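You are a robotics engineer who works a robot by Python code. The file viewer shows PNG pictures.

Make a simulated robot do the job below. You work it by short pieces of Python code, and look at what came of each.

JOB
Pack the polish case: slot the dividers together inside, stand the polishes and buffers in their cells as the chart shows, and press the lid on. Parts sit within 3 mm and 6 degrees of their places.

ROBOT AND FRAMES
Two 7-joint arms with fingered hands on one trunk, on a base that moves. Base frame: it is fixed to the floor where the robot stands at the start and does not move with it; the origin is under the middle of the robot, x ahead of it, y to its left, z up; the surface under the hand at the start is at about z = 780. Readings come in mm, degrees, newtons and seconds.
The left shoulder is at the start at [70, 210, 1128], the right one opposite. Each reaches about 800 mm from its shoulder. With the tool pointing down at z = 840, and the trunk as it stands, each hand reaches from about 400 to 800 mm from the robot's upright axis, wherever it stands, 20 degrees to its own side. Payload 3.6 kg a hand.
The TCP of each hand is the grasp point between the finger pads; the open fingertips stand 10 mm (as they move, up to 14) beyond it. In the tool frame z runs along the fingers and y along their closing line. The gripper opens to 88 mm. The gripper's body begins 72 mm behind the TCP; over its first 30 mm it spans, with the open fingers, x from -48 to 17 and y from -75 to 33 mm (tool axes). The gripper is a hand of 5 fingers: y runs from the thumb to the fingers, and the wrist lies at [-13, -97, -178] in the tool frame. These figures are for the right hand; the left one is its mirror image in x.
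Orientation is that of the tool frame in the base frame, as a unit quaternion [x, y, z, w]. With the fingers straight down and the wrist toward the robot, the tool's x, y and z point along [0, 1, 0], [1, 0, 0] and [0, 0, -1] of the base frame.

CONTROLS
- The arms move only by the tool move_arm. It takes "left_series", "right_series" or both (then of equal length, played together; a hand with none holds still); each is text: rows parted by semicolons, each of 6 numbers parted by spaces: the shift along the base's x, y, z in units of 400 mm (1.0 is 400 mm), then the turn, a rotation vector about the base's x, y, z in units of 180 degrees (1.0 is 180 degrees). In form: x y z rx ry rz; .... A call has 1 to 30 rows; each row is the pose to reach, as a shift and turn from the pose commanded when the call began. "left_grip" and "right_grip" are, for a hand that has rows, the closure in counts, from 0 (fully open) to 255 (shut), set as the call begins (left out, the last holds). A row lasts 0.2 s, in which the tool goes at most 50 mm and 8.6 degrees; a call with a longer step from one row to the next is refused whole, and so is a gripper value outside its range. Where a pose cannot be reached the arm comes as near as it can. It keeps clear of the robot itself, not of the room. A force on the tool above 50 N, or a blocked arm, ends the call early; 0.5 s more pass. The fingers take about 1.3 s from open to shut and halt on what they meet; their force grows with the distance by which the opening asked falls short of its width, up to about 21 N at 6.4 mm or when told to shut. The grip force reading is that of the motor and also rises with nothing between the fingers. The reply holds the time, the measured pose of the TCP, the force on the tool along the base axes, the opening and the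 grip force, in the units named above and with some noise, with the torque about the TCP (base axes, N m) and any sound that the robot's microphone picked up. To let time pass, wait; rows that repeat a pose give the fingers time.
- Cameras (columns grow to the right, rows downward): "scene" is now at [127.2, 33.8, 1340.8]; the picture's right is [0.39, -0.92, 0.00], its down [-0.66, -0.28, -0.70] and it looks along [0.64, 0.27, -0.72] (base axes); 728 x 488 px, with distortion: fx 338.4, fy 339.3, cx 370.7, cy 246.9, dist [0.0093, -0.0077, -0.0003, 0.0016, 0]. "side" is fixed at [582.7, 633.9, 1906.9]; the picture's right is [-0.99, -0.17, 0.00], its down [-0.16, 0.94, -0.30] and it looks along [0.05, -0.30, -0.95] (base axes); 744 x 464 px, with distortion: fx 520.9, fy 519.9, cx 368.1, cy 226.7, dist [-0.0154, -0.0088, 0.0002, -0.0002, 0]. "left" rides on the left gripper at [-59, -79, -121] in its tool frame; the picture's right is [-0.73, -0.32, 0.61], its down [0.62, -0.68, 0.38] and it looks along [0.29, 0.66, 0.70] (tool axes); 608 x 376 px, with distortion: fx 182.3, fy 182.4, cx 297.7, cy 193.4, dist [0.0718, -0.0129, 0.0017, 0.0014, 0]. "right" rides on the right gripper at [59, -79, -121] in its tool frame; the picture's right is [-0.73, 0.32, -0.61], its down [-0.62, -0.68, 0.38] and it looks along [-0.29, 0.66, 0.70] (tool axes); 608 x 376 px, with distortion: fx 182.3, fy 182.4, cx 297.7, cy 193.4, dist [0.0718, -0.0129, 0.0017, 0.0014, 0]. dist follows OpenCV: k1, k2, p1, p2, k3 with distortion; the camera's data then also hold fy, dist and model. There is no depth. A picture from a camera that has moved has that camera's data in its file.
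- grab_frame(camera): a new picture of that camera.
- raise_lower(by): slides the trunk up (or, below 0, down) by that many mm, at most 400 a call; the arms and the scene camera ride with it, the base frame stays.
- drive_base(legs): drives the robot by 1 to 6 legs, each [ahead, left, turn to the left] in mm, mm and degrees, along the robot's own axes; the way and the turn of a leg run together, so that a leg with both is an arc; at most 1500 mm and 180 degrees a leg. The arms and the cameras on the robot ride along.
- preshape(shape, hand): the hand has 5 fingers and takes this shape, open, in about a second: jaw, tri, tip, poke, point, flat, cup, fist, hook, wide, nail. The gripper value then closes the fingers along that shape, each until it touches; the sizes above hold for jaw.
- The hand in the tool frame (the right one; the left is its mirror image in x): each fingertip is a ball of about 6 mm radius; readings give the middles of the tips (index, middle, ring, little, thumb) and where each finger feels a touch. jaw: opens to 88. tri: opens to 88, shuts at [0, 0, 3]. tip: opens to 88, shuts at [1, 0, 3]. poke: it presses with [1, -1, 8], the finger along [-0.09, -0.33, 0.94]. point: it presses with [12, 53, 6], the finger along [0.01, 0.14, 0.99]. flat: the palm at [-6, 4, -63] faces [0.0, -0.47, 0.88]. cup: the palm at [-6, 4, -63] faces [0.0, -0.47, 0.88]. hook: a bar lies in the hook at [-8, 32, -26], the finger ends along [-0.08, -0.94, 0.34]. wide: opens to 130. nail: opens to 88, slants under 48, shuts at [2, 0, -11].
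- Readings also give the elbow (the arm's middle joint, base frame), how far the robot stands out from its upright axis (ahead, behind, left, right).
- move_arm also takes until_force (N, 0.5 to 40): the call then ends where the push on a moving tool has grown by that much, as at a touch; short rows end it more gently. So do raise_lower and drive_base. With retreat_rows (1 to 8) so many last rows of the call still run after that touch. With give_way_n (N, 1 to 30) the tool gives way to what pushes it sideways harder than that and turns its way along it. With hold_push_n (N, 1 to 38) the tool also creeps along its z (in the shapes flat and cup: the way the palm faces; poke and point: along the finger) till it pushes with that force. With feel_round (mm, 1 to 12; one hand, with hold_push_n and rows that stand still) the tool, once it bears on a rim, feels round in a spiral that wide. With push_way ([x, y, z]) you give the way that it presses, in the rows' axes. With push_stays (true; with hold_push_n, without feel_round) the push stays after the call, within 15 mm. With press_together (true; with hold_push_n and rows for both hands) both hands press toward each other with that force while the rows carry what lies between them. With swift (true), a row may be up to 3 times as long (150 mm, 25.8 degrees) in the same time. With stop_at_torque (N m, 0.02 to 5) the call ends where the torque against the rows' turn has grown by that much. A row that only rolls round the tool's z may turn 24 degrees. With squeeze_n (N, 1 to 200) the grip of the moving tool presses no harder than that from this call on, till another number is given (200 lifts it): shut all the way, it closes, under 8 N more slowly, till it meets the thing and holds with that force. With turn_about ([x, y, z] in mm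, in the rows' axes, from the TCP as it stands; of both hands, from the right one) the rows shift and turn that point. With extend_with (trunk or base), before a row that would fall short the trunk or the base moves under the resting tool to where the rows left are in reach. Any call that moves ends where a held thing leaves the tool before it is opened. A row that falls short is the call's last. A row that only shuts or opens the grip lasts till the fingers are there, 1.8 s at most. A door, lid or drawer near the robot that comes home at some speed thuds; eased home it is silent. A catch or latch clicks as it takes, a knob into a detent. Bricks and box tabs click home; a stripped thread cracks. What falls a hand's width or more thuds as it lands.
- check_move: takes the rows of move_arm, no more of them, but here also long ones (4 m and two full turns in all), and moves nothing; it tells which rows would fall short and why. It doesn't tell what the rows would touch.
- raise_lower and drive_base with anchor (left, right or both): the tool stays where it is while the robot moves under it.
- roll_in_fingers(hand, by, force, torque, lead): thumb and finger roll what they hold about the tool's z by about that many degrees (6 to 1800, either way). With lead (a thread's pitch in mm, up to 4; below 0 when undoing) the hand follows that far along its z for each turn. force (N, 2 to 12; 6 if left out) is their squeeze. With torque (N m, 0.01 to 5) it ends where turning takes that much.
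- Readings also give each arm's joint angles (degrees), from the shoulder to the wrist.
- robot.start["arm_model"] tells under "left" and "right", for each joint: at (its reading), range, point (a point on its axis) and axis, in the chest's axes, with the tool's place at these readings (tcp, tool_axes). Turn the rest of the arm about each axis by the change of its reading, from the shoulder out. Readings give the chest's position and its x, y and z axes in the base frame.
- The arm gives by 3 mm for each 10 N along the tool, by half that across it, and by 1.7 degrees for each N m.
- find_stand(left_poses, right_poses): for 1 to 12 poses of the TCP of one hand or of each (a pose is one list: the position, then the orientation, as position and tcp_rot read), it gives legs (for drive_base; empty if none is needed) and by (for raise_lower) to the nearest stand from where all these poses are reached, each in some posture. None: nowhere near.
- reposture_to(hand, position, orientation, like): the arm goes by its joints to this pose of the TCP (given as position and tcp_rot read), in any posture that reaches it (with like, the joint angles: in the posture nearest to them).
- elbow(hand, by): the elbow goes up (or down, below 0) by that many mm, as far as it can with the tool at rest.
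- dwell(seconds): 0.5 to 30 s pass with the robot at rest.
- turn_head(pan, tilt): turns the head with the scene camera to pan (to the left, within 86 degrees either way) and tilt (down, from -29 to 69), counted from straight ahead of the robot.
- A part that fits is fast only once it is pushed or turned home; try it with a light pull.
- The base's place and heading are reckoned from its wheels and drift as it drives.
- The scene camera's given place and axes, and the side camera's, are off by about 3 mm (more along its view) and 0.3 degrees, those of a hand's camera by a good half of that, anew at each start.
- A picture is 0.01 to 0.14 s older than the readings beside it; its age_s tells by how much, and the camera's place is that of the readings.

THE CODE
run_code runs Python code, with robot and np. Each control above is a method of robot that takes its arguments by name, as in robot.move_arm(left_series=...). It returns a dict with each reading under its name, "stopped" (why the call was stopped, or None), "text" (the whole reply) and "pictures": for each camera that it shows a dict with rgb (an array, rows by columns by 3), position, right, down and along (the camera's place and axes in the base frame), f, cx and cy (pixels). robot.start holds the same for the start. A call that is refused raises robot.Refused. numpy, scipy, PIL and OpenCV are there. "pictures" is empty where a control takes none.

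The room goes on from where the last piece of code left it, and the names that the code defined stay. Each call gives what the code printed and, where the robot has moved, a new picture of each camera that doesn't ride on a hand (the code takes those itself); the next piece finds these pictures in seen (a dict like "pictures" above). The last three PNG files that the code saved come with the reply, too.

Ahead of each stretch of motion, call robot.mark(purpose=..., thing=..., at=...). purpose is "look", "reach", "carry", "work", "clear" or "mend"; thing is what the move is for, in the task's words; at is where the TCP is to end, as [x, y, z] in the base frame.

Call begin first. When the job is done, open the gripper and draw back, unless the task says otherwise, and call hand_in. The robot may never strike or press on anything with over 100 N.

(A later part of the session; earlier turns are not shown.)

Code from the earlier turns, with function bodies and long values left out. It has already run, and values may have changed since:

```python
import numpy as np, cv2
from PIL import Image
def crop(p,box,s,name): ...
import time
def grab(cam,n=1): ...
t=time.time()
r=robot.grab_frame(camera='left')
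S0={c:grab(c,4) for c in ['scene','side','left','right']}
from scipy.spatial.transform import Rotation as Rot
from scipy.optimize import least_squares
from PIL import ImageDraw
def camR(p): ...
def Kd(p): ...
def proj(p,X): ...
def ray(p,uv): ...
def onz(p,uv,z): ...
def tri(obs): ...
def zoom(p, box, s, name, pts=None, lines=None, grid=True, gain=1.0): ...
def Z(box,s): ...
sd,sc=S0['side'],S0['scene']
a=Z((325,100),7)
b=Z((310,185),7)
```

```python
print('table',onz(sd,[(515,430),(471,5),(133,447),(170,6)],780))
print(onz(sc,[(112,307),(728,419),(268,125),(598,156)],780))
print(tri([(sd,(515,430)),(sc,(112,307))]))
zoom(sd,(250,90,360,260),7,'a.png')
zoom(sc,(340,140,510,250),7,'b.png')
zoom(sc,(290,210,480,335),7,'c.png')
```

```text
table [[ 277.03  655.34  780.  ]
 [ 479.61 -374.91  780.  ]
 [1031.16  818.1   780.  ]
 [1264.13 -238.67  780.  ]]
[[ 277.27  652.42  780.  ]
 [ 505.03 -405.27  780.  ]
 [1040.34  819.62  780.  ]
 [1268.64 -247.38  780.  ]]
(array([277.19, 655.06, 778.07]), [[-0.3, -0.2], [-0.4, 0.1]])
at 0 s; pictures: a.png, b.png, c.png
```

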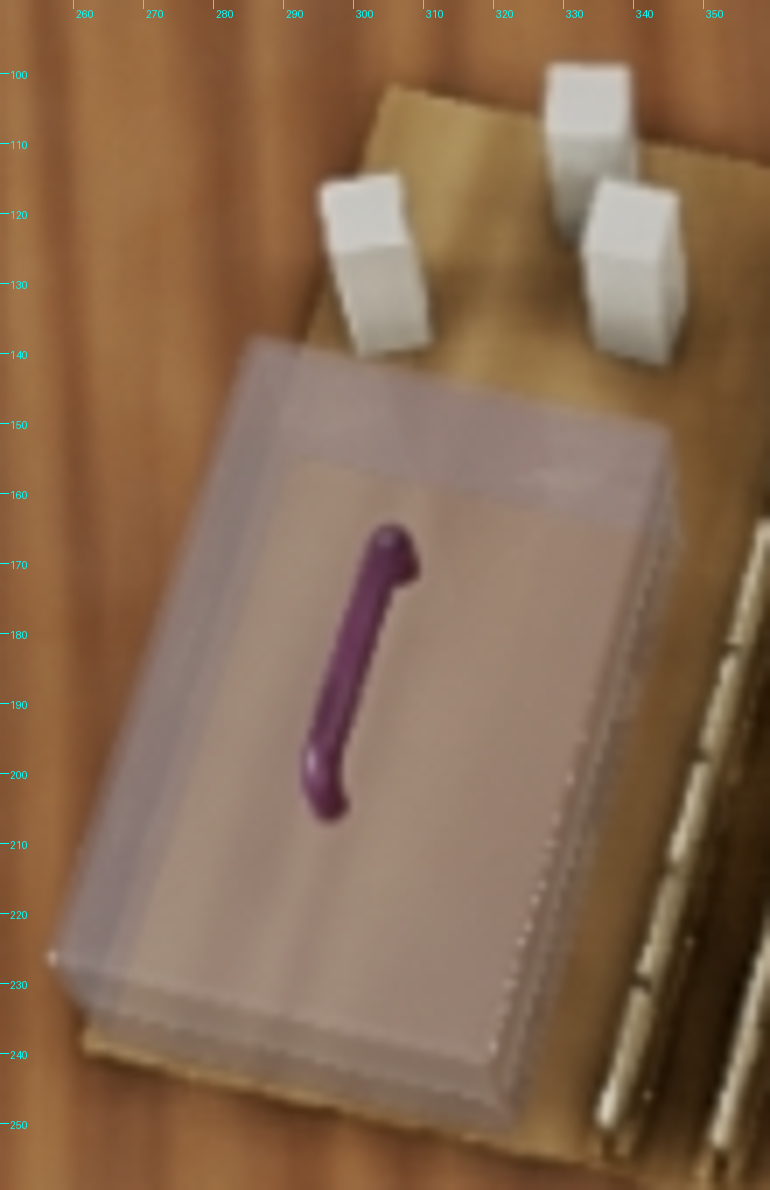

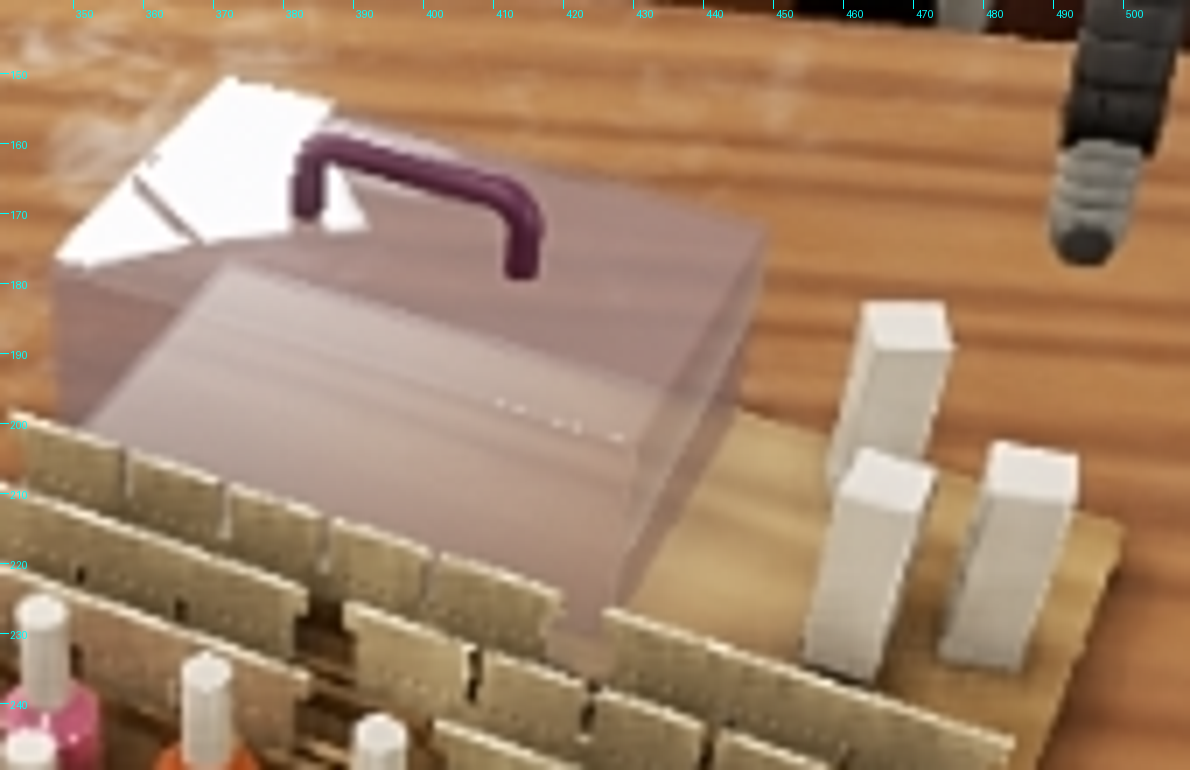

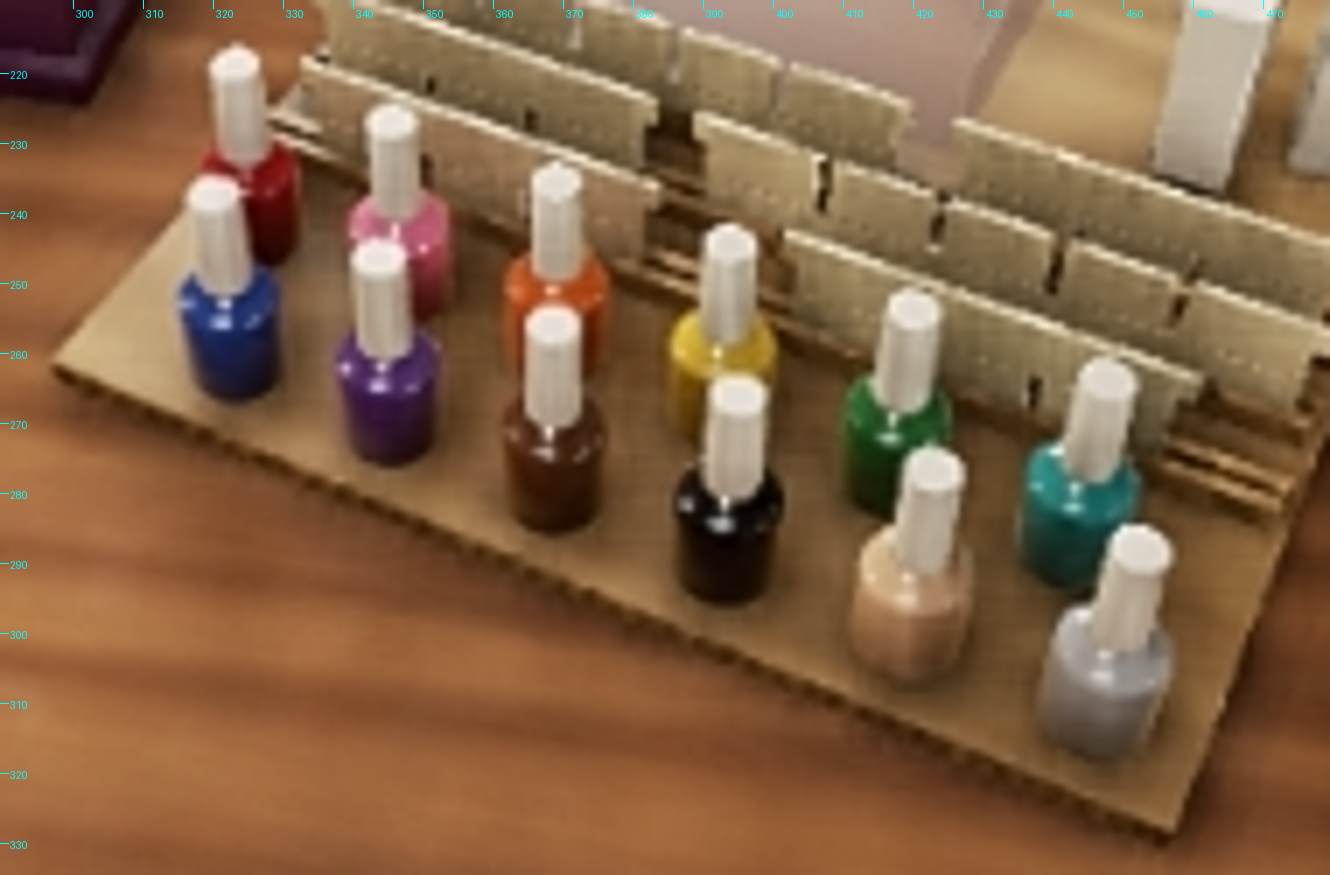

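```python
a=Z((250,90),7); b=Z((340,140),7); c=Z((290,210),7)
for n,pa,pb in [('lid FL',(52,958),b(231,77)),('lid FR',(252,335),b(770,228)),('lid NR',(668,428),b(630,440)),('lid NL',(492,1062),b(53,260)),
 ('handle L foot',(329,803),b(307,213)),('handle R foot',(399,565),b(521,270)),
 ('bufA c1',(320,185),b(863,302)),('bufA c2',(399,174),b(944,302)),
 ('bufA top',(364,214),b(908,324)),('bufB top',(589,97),b(1032,474)),('bufC top',(633,218),b(886,481)),('tray FR',(391,86),b(1122,523))]:
    print(n,*tri([(sd,a(*pa)),(sc,pb)]))
print('tray NL',tri([(sd,(418.5,275.3)),(sc,c(52,366))]))
for n,pts in [('A',[(320,185),(399,174),(408,242),(329,252)]),('B',[(548,65),(629,65),(631,130),(548,130)]),('C',[(601,178),(680,192),(664,259),(585,244)])]:
    print(n,onz(sd,[a(*q) for q in pts],870))
print(onz(sc,[c(738,394),c(934,467),c(1140,546)],867.3))
# arm model
AM=robot.start['arm_model']
def fk(side,q):
    m=AM[side]; R=np.eye(3); t=np.zeros(3); pts=[];axs=[]
    for i in range(7):
        ax=np.array(m['axis'][i]); ax=ax/np.linalg.norm(ax); p=np.array(m['point'][i])
        pts.append(R@p+t); axs.append(R@ax)
        Ri=Rot.from_rotvec(ax*np.radians(q[i]-m['at'][i])).as_matrix()
        t=t+R@(p-Ri@p); R=R@Ri
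    return R@np.array(m['tcp'])+t, R@np.array(m['tool_axes']).T, np.array(pts)
def Rdown(yaw,tilt=0):
    # tool y heading = yaw (deg); tilt about tool x
    B=np.array([[0,1,0],[1,0,0],[0,0,-1.]])
    return Rot.from_euler('z',yaw,degrees=True).as_matrix()@B@Rot.from_euler('x',tilt,degrees=True).as_matrix()
def ik(side,X,R,stand,q0=None,w=0.02):
    x,y,h,cz=stand
    Rc=Rot.from_euler('z',h,degrees=True).as_matrix()
    Xc=Rc.T@(np.array(X,float)-[x,y,cz]); Rt=Rc.T@R
    rg=np.array(AM[side]['range']); mid=rg.mean(1); hw=(rg[:,1]-rg[:,0])/2
    if q0 is None: q0=AM[side]['at']
    q0=np.clip(q0,rg[:,0]+1,rg[:,1]-1)
    def f(q):
        p,Rq,_=fk(side,q)
        return np.r_[p-Xc,Rot.from_matrix(Rq@Rt.T).as_rotvec()*300,((q-mid)/hw)**4*w*20]
    s=least_squares(f,q0,bounds=(rg[:,0],rg[:,1]),max_nfev=60)
    return s.x,np.linalg.norm(s.fun[:6]),np.min(np.minimum(s.x-rg[:,0],rg[:,1]-s.x))
print(fk('left',AM['left']['at'])[2])
```

```text
lid FL [867.22 345.92 877.69] [[-0.4, -0.9], [-0.7, 0.3]]
lid FR [853.05 134.68 875.14] [[-0.1, -0.2], [-0.2, 0.1]]
lid NR [717.7  145.66 877.17] [[-0.0, -0.1], [-0.1, 0.1]]
lid NL [732.44 355.25 877.88] [[-0.5, -1.0], [-0.9, 0.4]]
handle L foot [795.57 285.27 877.4 ] [[-0.1, -0.2], [-0.2, 0.1]]
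handle R foot [790.69 205.46 878.12] [[-0.1, -0.3], [-0.2, 0.1]]
bufA c1 [838.23  88.35 872.52] [[1.4, 4.4], [4.0, -2.0]]
bufA c2 [818.85  71.77 882.18] [[-0.4, -1.4], [-1.3, 0.6]]
bufA top [830.05  80.42 864.69] [[-0.2, -0.6], [-0.5, 0.2]]
bufB top [766.28  27.28 864.93] [[-0.0, -0.1], [-0.1, 0.1]]
bufC top [743.88  68.79 865.65] [[-0.0, -0.2], [-0.2, 0.1]]
tray FR [847.84  -7.64 792.73] [[-0.1, -0.2], [-0.2, 0.1]]
tray NL (array([515.55, 373.51, 790.68]), [[0.0, 0.0], [0.0, -0.0]])
A [[844.23  76.68 870.  ]
 [820.06  68.51 870.  ]
 [812.19  92.08 870.  ]
 [836.29  99.82 870.  ]]
B [[780.6   21.16 870.  ]
 [754.69  16.74 870.  ]
 [749.6   40.2  870.  ]
 [775.98  44.7  870.  ]]
C [[755.84  59.03 870.  ]
 [729.93  59.75 870.  ]
 [730.58  84.32 870.  ]
 [756.39  83.28 870.  ]]
[[524.23 153.99 867.3 ]
 [520.73  99.08 867.3 ]
 [516.56  44.46 867.3 ]]
[[ 67.6 140.6   0.5]
 [ 67.6 208.5   0.6]
 [ 51.8 298.9  -6.2]
 [ 40.5 515.3  -8.8]
 [125.8 497.3  35. ]
 [281.8 404.4 114.1]
 [315.  404.4  70.3]]
at 0 s; pictures: none, as the robot has not moved
```

```python
th=np.radians(11.1); U=np.array([np.cos(th),np.sin(th),0]); V=np.array([-np.sin(th),np.cos(th),0])
uv=lambda X:np.c_[np.atleast_2d(X)@U,np.atleast_2d(X)@V]
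print('leg foot',onz(sc,[(243,421)],0),uv(onz(sc,[(243,421)],0)))
for z in (100,150,200,250,300,350):
    print(z,'base',onz(sd,[(497,225),(520,168),(505,290)],z).round(0).tolist(),'shelf',uv(onz(sc,[(255,377),(510,430)],z)).round(0).tolist())
zoom(sd,(440,0,744,400),3,'a.png',gain=1.8)
zoom(sc,(0,280,728,488),2,'b.png',gain=1.3)
def q_of(R): return Rot.from_matrix(R).as_quat()
poses=[[679,552,840,*q_of(Rdown(10.4))],[690,495,840,*q_of(Rdown(100.4))],[669,608,840,*q_of(Rdown(100.4))],[830,80,860,*q_of(Rdown(19))],[766,27,860,*q_of(Rdown(10))],[516,44,860,*q_of(Rdown(-20))],[680,76,830,*q_of(Rdown(-4))],[793,245,900,*q_of(Rdown(-4))]]
print(robot.find_stand(left_poses=[[float(x) for x in p] for p in poses])['text'])
```

```text
leg foot [[321.8 628.2   0. ]] [[436.72 554.5 ]]
100 base [[218.0, -22.0, 100.0], [153.0, -263.0, 100.0], [167.0, 213.0, 100.0]] shelf [[564.0, 541.0], [575.0, -374.0]]
150 base [[228.0, -4.0, 150.0], [165.0, -239.0, 150.0], [179.0, 225.0, 150.0]] shelf [[546.0, 519.0], [558.0, -358.0]]
200 base [[238.0, 15.0, 200.0], [177.0, -214.0, 200.0], [190.0, 237.0, 200.0]] shelf [[529.0, 498.0], [540.0, -343.0]]
250 base [[248.0, 33.0, 250.0], [189.0, -189.0, 250.0], [202.0, 248.0, 250.0]] shelf [[511.0, 476.0], [522.0, -327.0]]
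300 base [[258.0, 51.0, 300.0], [201.0, -164.0, 300.0], [213.0, 260.0, 300.0]] shelf [[494.0, 455.0], [504.0, -312.0]]
350 base [[268.0, 69.0, 350.0], [213.0, -139.0, 350.0], [225.0, 272.0, 350.0]] shelf [[476.0, 434.0], [486.0, -297.0]]
legs: [[225.0, 75.0, 0.0]]
by: 0.0
at 0 s; pictures: scene, side, a.png, b.png
```

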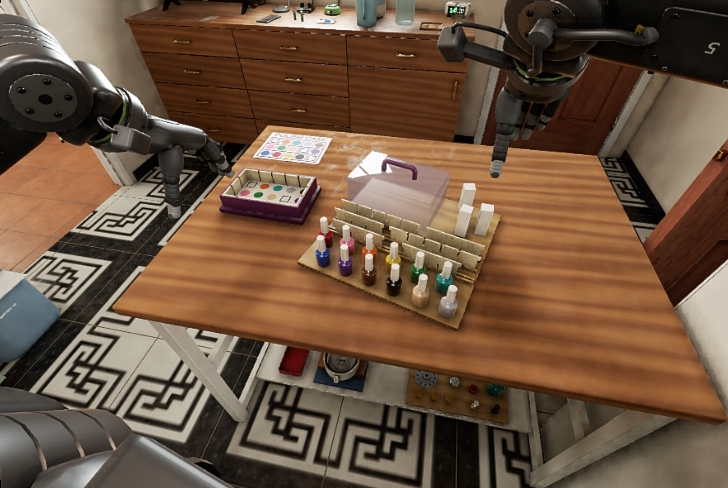

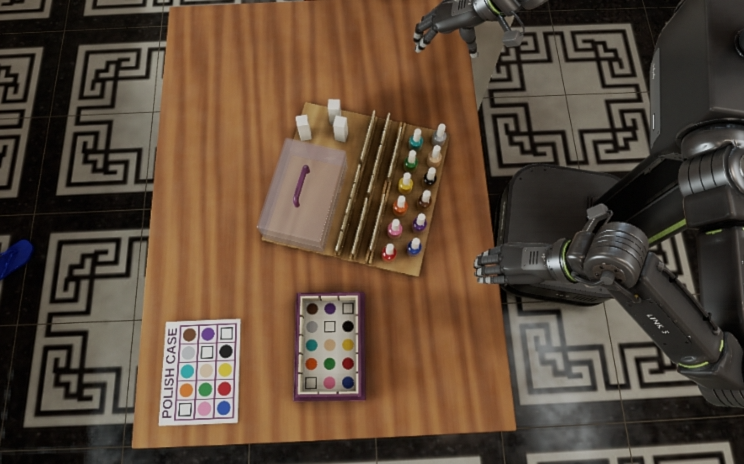

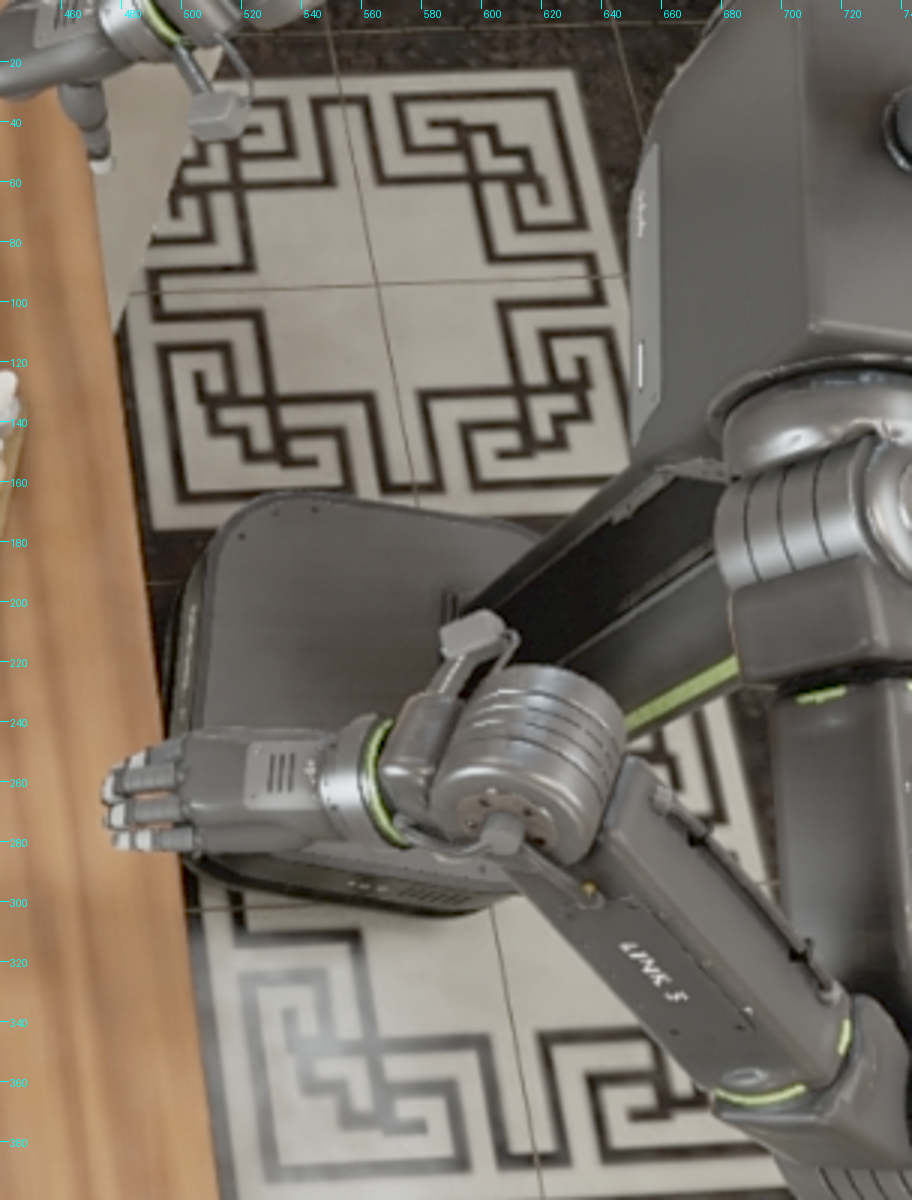

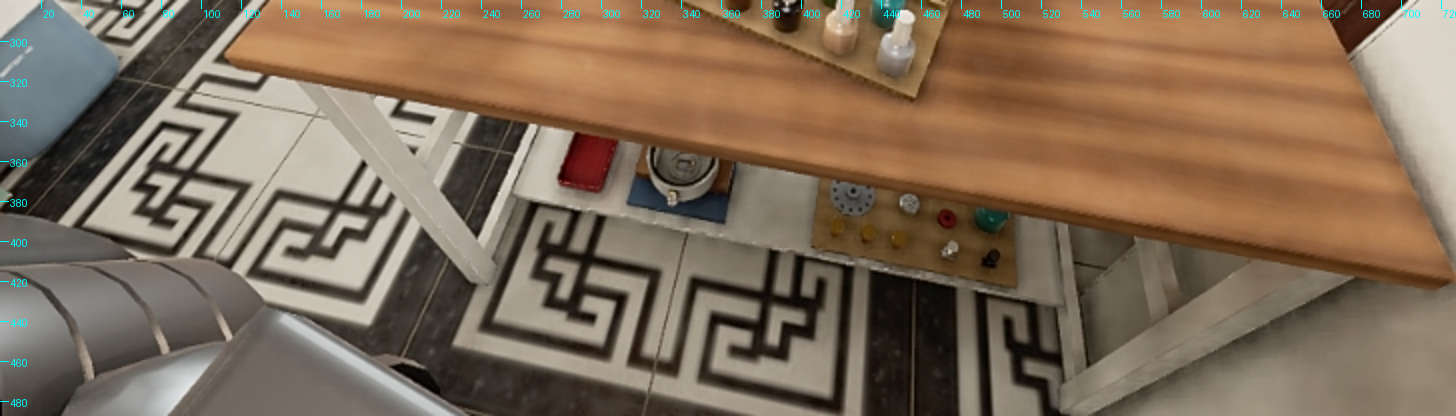

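```python
targets={'longP':([679,552,838],10.4),'longP_hi':([679,552,920],10.4),'shortA+':([690,495,838],100.4),'shortD+':([669,608,838],100.4),'shortD+hi':([669,608,910],100.4),'shortA-':([690,495,838],-79.6),'shortD-':([669,608,838],-79.6),'shortD-hi':([669,608,910],-79.6),
'bufA':([830,80,860],19),'bufA_hi':([830,80,970],19),'bufB':([766,27,860],10),'gray':([516,44,860],-4),'gray_hi':([516,44,960],-4),'blue':([536,319,860],-4),'blue_hi':([536,319,960],-4),'sh3':([681,76,830],-4),'lid':([793,245,900],-4),'lid_hi':([793,245,1010],-4),'lidP_hi':([679,552,1010],10.4),'cellFL':([703,633,870],10.4)}
def best_ik(side,X,R,stand):
    seeds=[[0,60,60,90,60,-40,20],[30,30,20,70,0,-40,0],[20,70,90,90,85,-60,28],[60,40,90,60,90,-50,90]] if side=='left' else [[0,60,-60,90,-60,40,-20],[30,30,-20,70,0,40,0],[60,40,-90,60,-90,50,-90]]
    res=[ik(side,X,R,stand,s) for s in seeds]
    ok=[r for r in res if r[1]<1.0]
    return max(ok,key=lambda r:r[2]) if ok else min(res,key=lambda r:r[1])
t=time.time()
for (u0,v0,h,cz) in [(190,-30,11,1129),(190,-30,11,1229),(200,20,0,1180)]:
    xy=u0*U+v0*V; st=(xy[0],xy[1],h,cz); print('stand',np.round(st))
    for n,(X,yaw) in targets.items():
        q,e,m=best_ik('left',X,Rdown(yaw),st); print('  ',n,q.round(0),round(e,1),round(m))
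print(time.time()-t)
```

```text
stand [ 192.    7.   11. 1129.]
   longP [ 38.  59. -33.  79.  60. -57.   7.] 0.0 24
   longP_hi [109.  -3. 122.  83. 107.  57.  89.] 0.0 20
   shortA+ [ 102.   35. -138.   72.   82.  -76.  128.] 0.0 5
   shortD+ [ 67.  -6.  71.  59. -89. -65.  47.] 0.0 16
   shortD+hi [  80.  -10.   82.   63. -102.  -63.   42.] 0.0 13
   shortA- [  89.   38. -132.   30.  164.  -81. -115.] 10.2 0
   shortD- [  89.   45. -135.   28.  164.  -81. -123.] 59.6 0
   shortD-hi [ 103.   48. -143.   37.  164.  -81. -118.] 61.6 0
   bufA [ 78.   1. -88.  59.  43. -73.  74.] 0.0 8
   bufA_hi [ 104.   -0. -111.   63.   76.  -67.   77.] 0.0 14
   bufB [  90.    1. -107.   78.   55.  -68.   89.] 0.0 13
   gray [-28. -23. -42. 138. -38. -81.  -5.] 30.3 0
   gray_hi [ 133.    7. -117.  140.   67.  -62.  125.] 0.0 4
   blue [  7.  69. -21. 139.  43. -67.  41.] 0.0 5
   blue_hi [-18. 112.  12. 142.  64. -45.  61.] 0.0 2
   sh3 [ 73.  22. -94. 106.  36. -74.  77.] 0.0 7
   lid [ 78.  34. -82.  84.  58. -61.  40.] 0.0 20
   lid_hi [103.  34. -99.  84.  78. -60.  40.] 0.0 21
   lidP_hi [121.  -3. 121.  82.  93.  58.  98.] 0.0 20
   cellFL [ 60.  56. -49.  51.  76. -55. -14.] 0.0 26
stand [ 192.    7.   11. 1229.]
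   longP [ 30.  49. -28.  67.  55. -48.  -1.] 0.0 33
   longP_hi [ 36.  57. -31.  78.  59. -56.   6.] 0.0 25
   shortA+ [ 48. -13.  47.  59. -73. -72.  65.] 0.0 9
   shortD+ [ 55.   3.  56.  42. -74. -64.  62.] 0.0 17
   shortD+hi [ 65.  -5.  72.  56. -89. -62.  50.] 0.0 18
   shortA- [  71.   30. -124.   12.  164.  -81. -122.] 25.1 0
   shortD- [  72.   39. -125.   13.  164.  -81. -129.] 73.3 0
   shortD-hi [  84.   44. -132.   24.  164.  -81. -125.] 61.4 0
   bufA [ 69.  -5. -93.  45.  39. -60.  75.] 0.0 18
   bufA_hi [ 77.   1. -84.  60.  41. -75.  72.] 0.0 6
   bufB [ 62.   0. -86.  68.  26. -71.  76.] 0.0 10
   gray [-22. -13. -36. 126. -29. -77.   6.] 0.0 4
   gray_hi [-28. -23. -42. 138. -38. -81.  -5.] 30.3 0
   blue [ -8.  54. -18. 128.  29. -61.  29.] 0.0 16
   blue_hi [  7.  69. -21. 139.  43. -67.  41.] 0.0 5
   sh3 [ 33.  14. -60.  95.   9. -74.  47.] 0.0 7
   lid [ 58.  29. -66.  77.  42. -58.  33.] 0.0 23
   lid_hi [ 80.  34. -82.  85.  59. -61.  40.] 0.0 20
   lidP_hi [108.  -3. 122.  83. 108.  57.  88.] 0.0 20
   cellFL [ 52.  45. -38.  35.  73. -47. -27.] 0.0 33
stand [ 192.   58.    0. 1180.]
   longP [  1.  66.  -8.  92.  54. -49.  21.] 0.0 32
   longP_hi [  7.  84. -17.  99.  66. -48.  28.] 0.0 33
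   shortA+ [ 100.   48. -138.   84.   75.  -77.  142.] 0.0 4
   shortD+ [ 59.  -7.  76.  76. -81. -61.  42.] 0.0 16
   shortD+hi [ 68.  -9.  77.  82. -87. -64.  35.] 0.0 14
   shortA- [  69.   62.  -91.   54.  133.  -72. -102.] 0.0 9
   shortD- [  79.   57. -128.   28.  164.  -81. -125.] 20.9 0
   shortD-hi [ 100.   61. -143.   40.  164.  -81. -120.] 19.1 0
   bufA [ 72.   9. -88.  65.  37. -75.  83.] 0.0 6
   bufA_hi [ 101.    8. -115.   72.   69.  -68.   91.] 0.0 13
   bufB [  85.    7. -111.   80.   49.  -69.   99.] 0.0 12
   gray [-26. -23. -39. 132. -42. -81.   6.] 0.0 0
   gray_hi [ 128.   -1. -123.  139.   62.  -67.  143.] 0.0 5
   blue [-25.  63.  -4. 144.  24. -67.  49.] 0.0 0
   blue_hi [132. -23. 143. 144. 127.  60.  49.] 36.5 0
   sh3 [  7. -18. -18. 106. -22. -81.   8.] 0.0 0
   lid [ 59.  43. -65.  94.  42. -67.  46.] 0.0 14
   lid_hi [ 92.  47. -92.  98.  63. -65.  53.] 0.0 16
   lidP_hi [ -3.  95.  -1. 101.  79. -51.  27.] 0.0 30
   cellFL [ 18.  68. -15.  72.  69. -50.  -0.] 0.0 31
44.47567939758301
at 0 s; pictures: none, as the robot has not moved
```

```python
def rodr(ax,a):
    K=np.array([[0,-ax[2],ax[1]],[ax[2],0,-ax[0]],[-ax[1],ax[0],0]])
    return np.eye(3)+np.sin(a)[:,None,None]*K+(1-np.cos(a))[:,None,None]*(K@K)
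def bfk(side,q):
    m=AM[side]; N=len(q); R=np.tile(np.eye(3),(N,1,1)); t=np.zeros((N,3)); pts=[];axs=[]
    for i in range(7):
        ax=np.array(m['axis'][i]); ax=ax/np.linalg.norm(ax); p=np.array(m['point'][i])
        pts.append(R@p+t); axs.append(R@ax)
        Ri=rodr(ax,np.radians(q[:,i]-m['at'][i]))
        t=t+np.einsum('nij,nj->ni',R,p-Ri@p); R=R@Ri
    return R@np.array(m['tcp'])+t, R@np.array(m['tool_axes']).T, np.stack(pts,1),np.stack(axs,1)
def bik(side,X,Rt,q0,it=60):
    rg=np.array(AM[side]['range']); mid=rg.mean(1); hw=(rg[:,1]-rg[:,0])/2
    q=np.tile(np.array(q0,float),(len(X),1))
    for k in range(it):
        p,R,pts,axs=bfk(side,q)
        e=np.c_[X-p,Rot.from_matrix(Rt@R.transpose(0,2,1)).as_rotvec()*300]
        J=np.concatenate([np.cross(axs,p[:,None]-pts),axs*300],2).transpose(0,2,1)*np.pi/180
        Jp=J.transpose(0,2,1)@np.linalg.inv(J@J.transpose(0,2,1)+0.02*np.eye(6))
        g=(np.exp(-(q-rg[:,0])/15)-np.exp(-(rg[:,1]-q)/15))*15*(k<it-8)
        dq=np.einsum('nij,nj->ni',Jp,e)+np.einsum('nij,nj->ni',np.eye(7)-Jp@J,g)
        dq*=np.minimum(1,15/np.maximum(np.abs(dq).max(1),1e-9))[:,None]
        q=np.clip(q+dq,rg[:,0],rg[:,1])
    p,R,pts,axs=bfk(side,q)
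    e=np.linalg.norm(np.c_[X-p,Rot.from_matrix(Rt@R.transpose(0,2,1)).as_rotvec()*300],axis=1)
    mg=np.minimum(q-rg[:,0],rg[:,1]-q); mg[:,3]=np.minimum(mg[:,3],q[:,3]-20)
    return q,e,np.where(e<1,mg.min(1),-e),pts
def evalst(side,T,stands,q0):
    Xs=[];Rs=[]
    for x,y,h,cz in stands:
        Rc=Rot.from_euler('z',h,degrees=True).as_matrix()
        for X,yaw in T.values(): Xs.append(Rc.T@(np.array(X,float)-[x,y,cz])); Rs.append(Rc.T@Rdown(yaw))
    q,e,m,pts=bik(side,np.array(Xs),np.array(Rs),q0)
    return q.reshape(len(stands),-1,7),m.reshape(len(stands),-1)
TL={'longP':([679,552,838],10.4),'longP_hi':([679,552,900],10.4),'shortA-hi':([690,495,900],-79.6),'shortD-':([669,608,838],-79.6),
'bufA':([830,80,860],-71),'bufA2':([830,80,960],-71),'bufC':([744,69,860],-2),'gray_hi':([516,44,950],-50),'blue_hi':([536,319,950],-35),'sh3':([681,76,830],-4),'sh3h':([681,76,920],-4),'sh1':([612,108,920],-4),'sh1L':([625,279,920],-4),'lid':([793,245,900],-4),'lidP_hi':([679,552,1010],10.4),'cellFL':([703,633,870],-35)}
st=[]
for u0 in (110,150,190):
  for v0 in (0,60,120,180,240):
    for h in (-25,-12,0,11):
      for cz in (1129,1190,1250,1310):
        xy=u0*U+v0*V; st.append((xy[0],xy[1],h,cz))
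t=time.time(); q,m=evalst('left',TL,st,[20,60,-20,90,50,-50,20]); print(time.time()-t)
print(list(TL))
for i in np.argsort(-m.min(1))[:12]: print(np.round(st[i]),uv(np.r_[st[i][:2],0]).round(),m[i].round())
```

```text
3.0707879066467285
['longP', 'longP_hi', 'shortA-hi', 'shortD-', 'bufA', 'bufA2', 'bufC', 'gray_hi', 'blue_hi', 'sh3', 'sh3h', 'sh1', 'sh1L', 'lid', 'lidP_hi', 'cellFL']
[ 124.  147.  -12. 1129.] [[150. 120.]] [ 41.  39.   7.  -6.  -7.   0.  19.  15. -10.  17.  18.  16.  10.  22.  34.  22.]
[ 163.  154.  -25. 1310.] [[190. 120.]] [ 26.  28.  23.  -9.  18.  33.   9.   7.   1.  10. -17.   2.  12.  23.  16.  32.]
[ 163.  154.    0. 1129.] [[190. 120.]] [ 26.  20.  11.   4. -19. -10.  19.  20. -12.  17.  20.  19.  14.  24.  10.  22.]
[ 163.  154.  -12. 1250.] [[190. 120.]] [ 44.  35.  18.   7.  -1.  25.   9.  16. -20.   2.  14.   2.   7.  20.  17.  33.]
[ 124.  147.  -12. 1190.] [[150. 120.]] [ 40.  41.  11.  -8. -23.  -9.  16.  17.   1.  12.  17.  14.  11.  22.  38.  25.]
[ 113.  206.  -25. 1250.] [[150. 180.]] [ 30.  24.  23.  10. -23.  12.  10.  18.  -7.   4.  14.   8.   7.  20.  11. -11.]
[  73.  198.  -25. 1129.] [[110. 180.]] [ 21.  13.   8.   1. -25. -17.  18.  20.   0.  16.  16.  13.   6.  20.   0.  25.]
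[ 124.  147.  -25. 1250.] [[150. 120.]] [ 31.  25.  18. -26.  11.  27.  11.  10.  -3.   4.  12.   5.  12.  22.  12.  28.]
[ 152.  213.  -25. 1310.] [[190. 180.]] [ 29.  28.  30.  15. -15.  26.  11.  10.   1.  10. -30.   1.   4.  19.  14.  34.]
[ 163.  154.    0. 1190.] [[190. 120.]] [ 30.  26.  15.   5. -35. -13.  16.  21.   0.  12.  18.  16.  14.  23.  16.  26.]
[ 175.   95.  -12. 1310.] [[190.  60.]] [ 53.  38.  14. -36.  -2.  30.  13.  12.   7.  13.   2.   0.  18.  26.  25.  -3.]
[ 163.  154.  -12. 1310.] [[190. 120.]] [ 47.  44.  20.  -8. -37.  14.  15.  13.   6.  13.  -2.   2.   9.  23.  25.  29.]
at 0 s; pictures: none, as the robot has not moved
```

```python
TR={'longP':([698,555,838],10.4),'longP_hi':([698,555,900],10.4),'shortA-hi':([690,495,900],100.4),'shortD-':([669,608,838],100.4),
'bufA':([830,80,860],19),'bufA2':([830,80,960],19),'bufC':([744,69,860],-2),'gray_hi':([516,44,950],20),'blue_hi':([536,319,950],50),'sh3':([681,76,830],-4),'sh3h':([681,76,920],-4),'sh1':([612,108,920],-4),'sh1L':([625,279,920],-4),'lid':([793,245,900],-4),'lidP_hi':([679,552,1010],10.4),'cellFL':([703,633,870],55)}
st=[]
for u0 in (110,150,190):
  for v0 in (120,180,240,300):
    for h in (0,11,22,33,45):
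      for cz in (1129,1190,1250,1310):
        xy=u0*U+v0*V; st.append((xy[0],xy[1],h,cz))
q,m=evalst('right',TR,st,[20,60,20,90,-50,50,-20])
print(list(TR))
for i in np.argsort(-m.min(1))[:8]: print(np.round(st[i]),uv(np.r_[st[i][:2],0]).round(),m[i].round())
st=[]
for u0 in (70,110,150,190):
  for v0 in (-60,0,60,120,180,240):
    for h in (-25,-12,0,11):
      for cz in (1129,1190,1250,1310):
        xy=u0*U+v0*V; st.append((xy[0],xy[1],h,cz))
TD={k:v for k,v in TL.items() if k[:2] in('lo','sh','li')}
q,m=evalst('left',TD,st,[20,60,-20,90,50,-50,20]); print(list(TD))
for i in np.argsort(-m.min(1))[:8]: print(np.round(st[i]),uv(np.r_[st[i][:2],0]).round(),m[i].round())
TB={'bufA':([830,80,860],19),'bufA2':([830,80,960],19),'bufB':([766,27,860],10),'bufC':([744,69,860],-2),'gray_hi':([516,44,950],-40),'gray':([516,44,860],-40),'blue_hi':([536,319,950],-35),'cellFL':([703,633,870],-35),'cellFLb':([703,633,870],10),'lid':([793,245,900],-4),'lidP_hi':([679,552,1010],10.4)}
q,m=evalst('left',TB,st,[20,60,-20,90,50,-50,20]); print(list(TB))
for i in np.argsort(-m.min(1))[:8]: print(np.round(st[i]),uv(np.r_[st[i][:2],0]).round(),m[i].round())
```

```text
['longP', 'longP_hi', 'shortA-hi', 'shortD-', 'bufA', 'bufA2', 'bufC', 'gray_hi', 'blue_hi', 'sh3', 'sh3h', 'sh1', 'sh1L', 'lid', 'lidP_hi', 'cellFL']
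[  50.  316.   45. 1129.] [[110. 300.]] [   3.    0.    5. -128.   30.   15.   15.    2.   -7.   16.    4.    0.  -46.   16. -110.  -98.]
[  89.  323.   45. 1190.] [[150. 300.]] [   4.   -3.    2. -157.   32.   18.   17.    6.  -61.   16.   10.    6.  -25.   24. -123. -127.]
[ 101.  264.   45. 1129.] [[150. 240.]] [   0.  -33.    5. -150.   23.   11.   11.  -50.  -73.   10.    0.  -28.    3.    8. -172. -143.]
[ 129.  331.   45. 1190.] [[190. 300.]] [   1.  -18.    6. -120.   27.   14.   15.    4. -135.   13.    9.    1.  -32.   29. -176.  -98.]
[ 129.  331.   33. 1129.] [[190. 300.]] [ -15.  -85.    3. -175.   33.   18.   14.  -17.  -94.   14.    3.  -11.    1.   10.  -56. -178.]
[  89.  323.   45. 1129.] [[150. 300.]] [  -3.  -44.   11.  -76.   23.   10.   15.    2.  -74.   13.    3.    0.  -67.   21. -183.  -53.]
[ 140.  272.   45. 1190.] [[190. 240.]] [   2.  -12.    1. -184.   27.   14.   16.  -61. -136.    9.    5.  -55.  -11.   11. -161. -176.]
[  62.  257.   45. 1129.] [[110. 240.]] [   3.    0.    0. -198.   31.   16.    6.  -16.   -4.   12.    1.  -13.   12.   11. -101.   24.]
['longP', 'longP_hi', 'shortA-hi', 'shortD-', 'sh3', 'sh3h', 'sh1', 'sh1L', 'lid', 'lidP_hi']
[ 101.  264.  -12. 1250.] [[150. 240.]] [28. 23. 22. 15. 16. 14. 13. 12. 22. 15.]
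[ 152.  213.    0. 1190.] [[190. 180.]] [24. 21. 19. 12. 12. 16. 16. 16. 22. 14.]
[ 152.  213.    0. 1129.] [[190. 180.]] [21. 17. 16. 10. 16. 16. 18. 18. 23. 12.]
[ 101.  264.  -12. 1190.] [[150. 240.]] [23. 19. 20. 14. 13. 17. 16. 14. 21. 10.]
[  62.  257.  -25. 1250.] [[110. 240.]] [37. 36. 20. 10. 14. 14. 13. 10. 22. 15.]
[ 152.  213.  -12. 1129.] [[190. 180.]] [29. 16. 13. 10. 16. 18. 17. 10. 21. 25.]
[ 113.  206.  -12. 1190.] [[150. 180.]] [31. 26. 16.  9. 12. 18. 15. 12. 22. 15.]
[ 152.  213.  -12. 1190.] [[190. 180.]] [31. 29. 18. 13.  8. 16. 14.  9. 20. 24.]
['bufA', 'bufA2', 'bufB', 'bufC', 'gray_hi', 'gray', 'blue_hi', 'cellFL', 'cellFLb', 'lid', 'lidP_hi']
[ 136.   88.    0. 1129.] [[150.  60.]] [13. 12. 16. 21. 14. 17.  7. 10. 30. 25. 14.]
[ 124.  147.  -25. 1310.] [[150. 120.]] [13.  6. 12. 15.  6. 14.  7. 11. 47. 26. 19.]
[ 175.   95.    0. 1250.] [[190.  60.]] [14. 13. 11. 14. 14.  9.  5. 13. 42. 24. 27.]
[  85.  139.  -25. 1190.] [[110. 120.]] [ 9. 13. 10. 16. 10. 12.  3. 21. 31. 22.  8.]
[ 136.   88.  -12. 1190.] [[150.  60.]] [10. 15. 13. 17.  6. 12.  2. 14. 47. 23. 38.]
[  85.  139.  -25. 1250.] [[110. 120.]] [ 9.  9. 10. 14. 14. 13.  7.  1. 38. 25. 15.]
[  85.  139.  -25. 1129.] [[110. 120.]] [11. 12. 15. 18.  9. 12.  1. 17. 22. 19.  1.]
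[ 175.   95.    0. 1190.] [[190.  60.]] [12. 15. 13. 17. 10. 13.  1. 20. 37. 24. 19.]
at 0 s; pictures: none, as the robot has not moved
```

```python
print(onz(sc,[(60,312),(20,360)],0),onz(sc,[(60,312)],300))
robot.mark(purpose='reach',thing='long divider',at=[693,256,830])
r=robot.drive_base(legs=[[152,213,0]]); print(r['text'])
r=robot.raise_lower(by=60); print(r['text'])
```

```text
[[ 370.13 1712.49    0.  ]
 [ 145.03 1637.83    0.  ]] [[ 315.78 1336.89  300.  ]]
clock: 2.6
left_position: [537.0, 603.9, 1061.1]
left_tcp_rot: [0.709, 0.705, -0.001, 0.001]
left_ft_force: [-0.7, -0.2, 0.2]
left_torque: [0.0, 0.01, 0.01]
left_gripper_width: 87.9
left_grasp_force: 0.1
left_shape: jaw
left_fingertips: [[-5.4, 48.6, 1.4], [9.2, 49.7, 3.1], [23.3, 50.5, 0.2], [35.5, 48.0, -16.0], [0.3, -51.0, 1.2]]
left_joint angles: [-66.3, 79.2, 93.6, 128.7, 86.0, -81.0, 28.3]
left_elbow: [196.9, 725.8, 1115.9]
right_position: [693.3, 243.1, 1119.0]
right_tcp_rot: [0.708, 0.706, 0.0, -0.001]
right_ft_force: [-1.3, -0.1, 0.6]
right_torque: [-0.01, -0.01, 0.02]
right_gripper_width: 87.6
right_grasp_force: 0.0
right_shape: jaw
right_fingertips: [[4.7, 49.7, 1.3], [-9.2, 49.6, 2.9], [-22.7, 50.2, -0.3], [-35.7, 47.3, -16.6], [0.0, -50.6, 0.9]]
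right_joint angles: [120.4, 12.9, -97.4, 87.8, -96.2, 80.9, -104.2]
right_elbow: [485.4, -40.4, 1279.2]
trunk travel left (down, up): [-664.0, 276.0]
robot x, y, heading: [153.2, 211.4, -0.1]
stands out: [607.0, 267.0, 582.0, 311.0]
chest position: [153.8, 211.0, 1128.0]
chest axes: [[1.0, -0.002, -0.0018], [0.002, 1.0, -0.001], [0.0018, 0.001, 1.0]]
head pan, tilt: [23.1, 45.6]
clock: 3.9
left_position: [535.7, 604.7, 1121.1]
left_tcp_rot: [0.709, 0.705, -0.002, 0.001]
left_ft_force: [0.7, 0.2, 0.7]
left_torque: [-0.03, -0.02, -0.02]
left_gripper_width: 87.9
left_grasp_force: 0.0
left_shape: jaw
left_fingertips: [[-5.4, 48.6, 1.4], [9.2, 49.7, 3.1], [23.3, 50.5, 0.2], [35.5, 48.0, -16.0], [0.3, -51.0, 1.2]]
left_joint angles: [-64.7, 79.4, 92.5, 128.6, 86.1, -81.6, 28.3]
left_elbow: [197.0, 726.3, 1176.1]
right_position: [694.3, 243.9, 1179.3]
right_tcp_rot: [0.708, 0.706, -0.002, -0.001]
right_ft_force: [-0.3, 0.3, 0.1]
right_torque: [0.02, 0.04, -0.01]
right_gripper_width: 87.6
right_grasp_force: 0.1
right_shape: jaw
right_fingertips: [[4.7, 49.7, 1.3], [-9.2, 49.6, 2.9], [-22.7, 50.2, -0.3], [-35.7, 47.3, -16.6], [0.0, -50.6, 0.9]]
right_joint angles: [120.4, 12.9, -97.1, 87.5, -96.1, 81.2, -104.5]
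right_elbow: [490.0, -40.1, 1337.4]
trunk travel left (down, up): [-724.0, 216.0]
robot x, y, heading: [153.2, 211.4, -0.1]
stands out: [607.0, 267.0, 582.0, 311.0]
chest position: [153.2, 212.3, 1186.2]
chest axes: [[1.0, -0.002, -0.0022], [0.002, 1.0, -0.0016], [0.0022, 0.0016, 1.0]]
head pan, tilt: [23.1, 45.6]
at 4 s; pictures: scene, side
```

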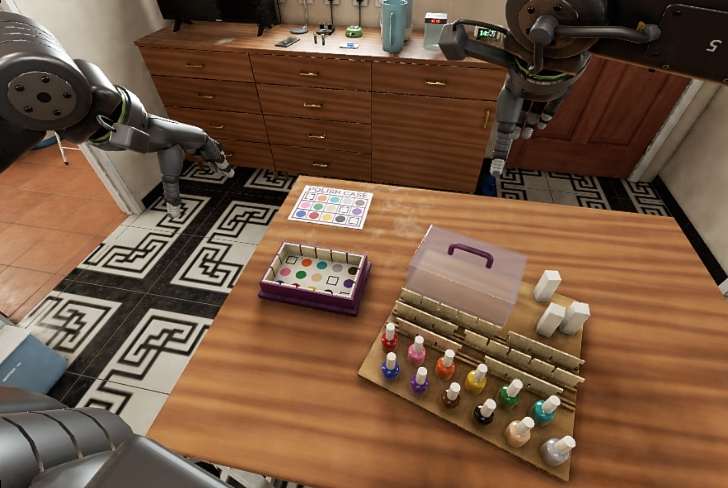

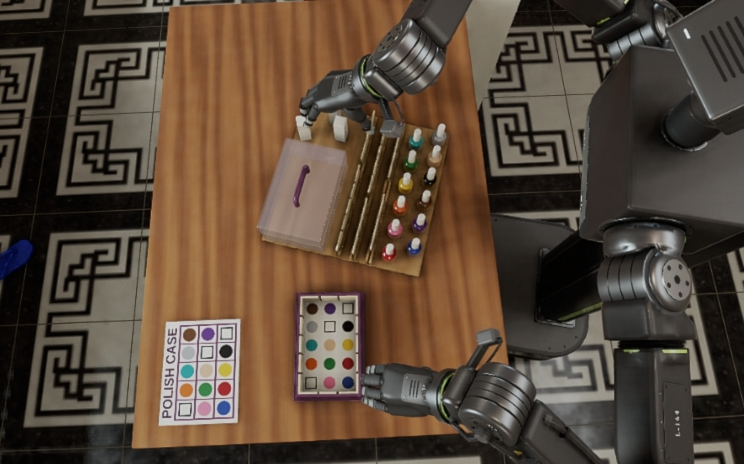

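```python
S1={c:grab(c,3) for c in ['scene','side','left','right']}
r=robot.preshape(shape='tri',hand='left'); print({k:r[k] for k in r if k.startswith('left')})
g=grab('scene',2)
zoom(g,(60,80,260,240),5,'a.png',gain=1.5)
zoom(S1['left'],(0,0,608,376),2.2,'b.png')
zoom(S1['scene'],(370,270,600,440),6,'c.png')
```

```text
{'left_position': [535.5, 604.7, 1121.5], 'left_tcp_rot': [0.709, 0.705, -0.001, 0.001], 'left_ft_force': [0.6, 0.2, 0.6], 'left_torque': [0.02, -0.01, -0.01], 'left_gripper_width': 86.2, 'left_grasp_force': 0.0, 'left_shape': 'tri', 'left_fingertips': [[-7.5, 49.2, 2.1], [7.0, 49.8, 3.3], [20.7, -5.7, -44.4], [30.9, -7.1, -46.9], [0.3, -51.0, 1.2]], 'left_joint angles': [-64.7, 79.4, 92.6, 128.6, 86.1, -81.6, 28.3], 'left_elbow': [197.0, 726.3, 1176.1]}
at 5 s; pictures: scene, side, a.png, b.png, c.png
```

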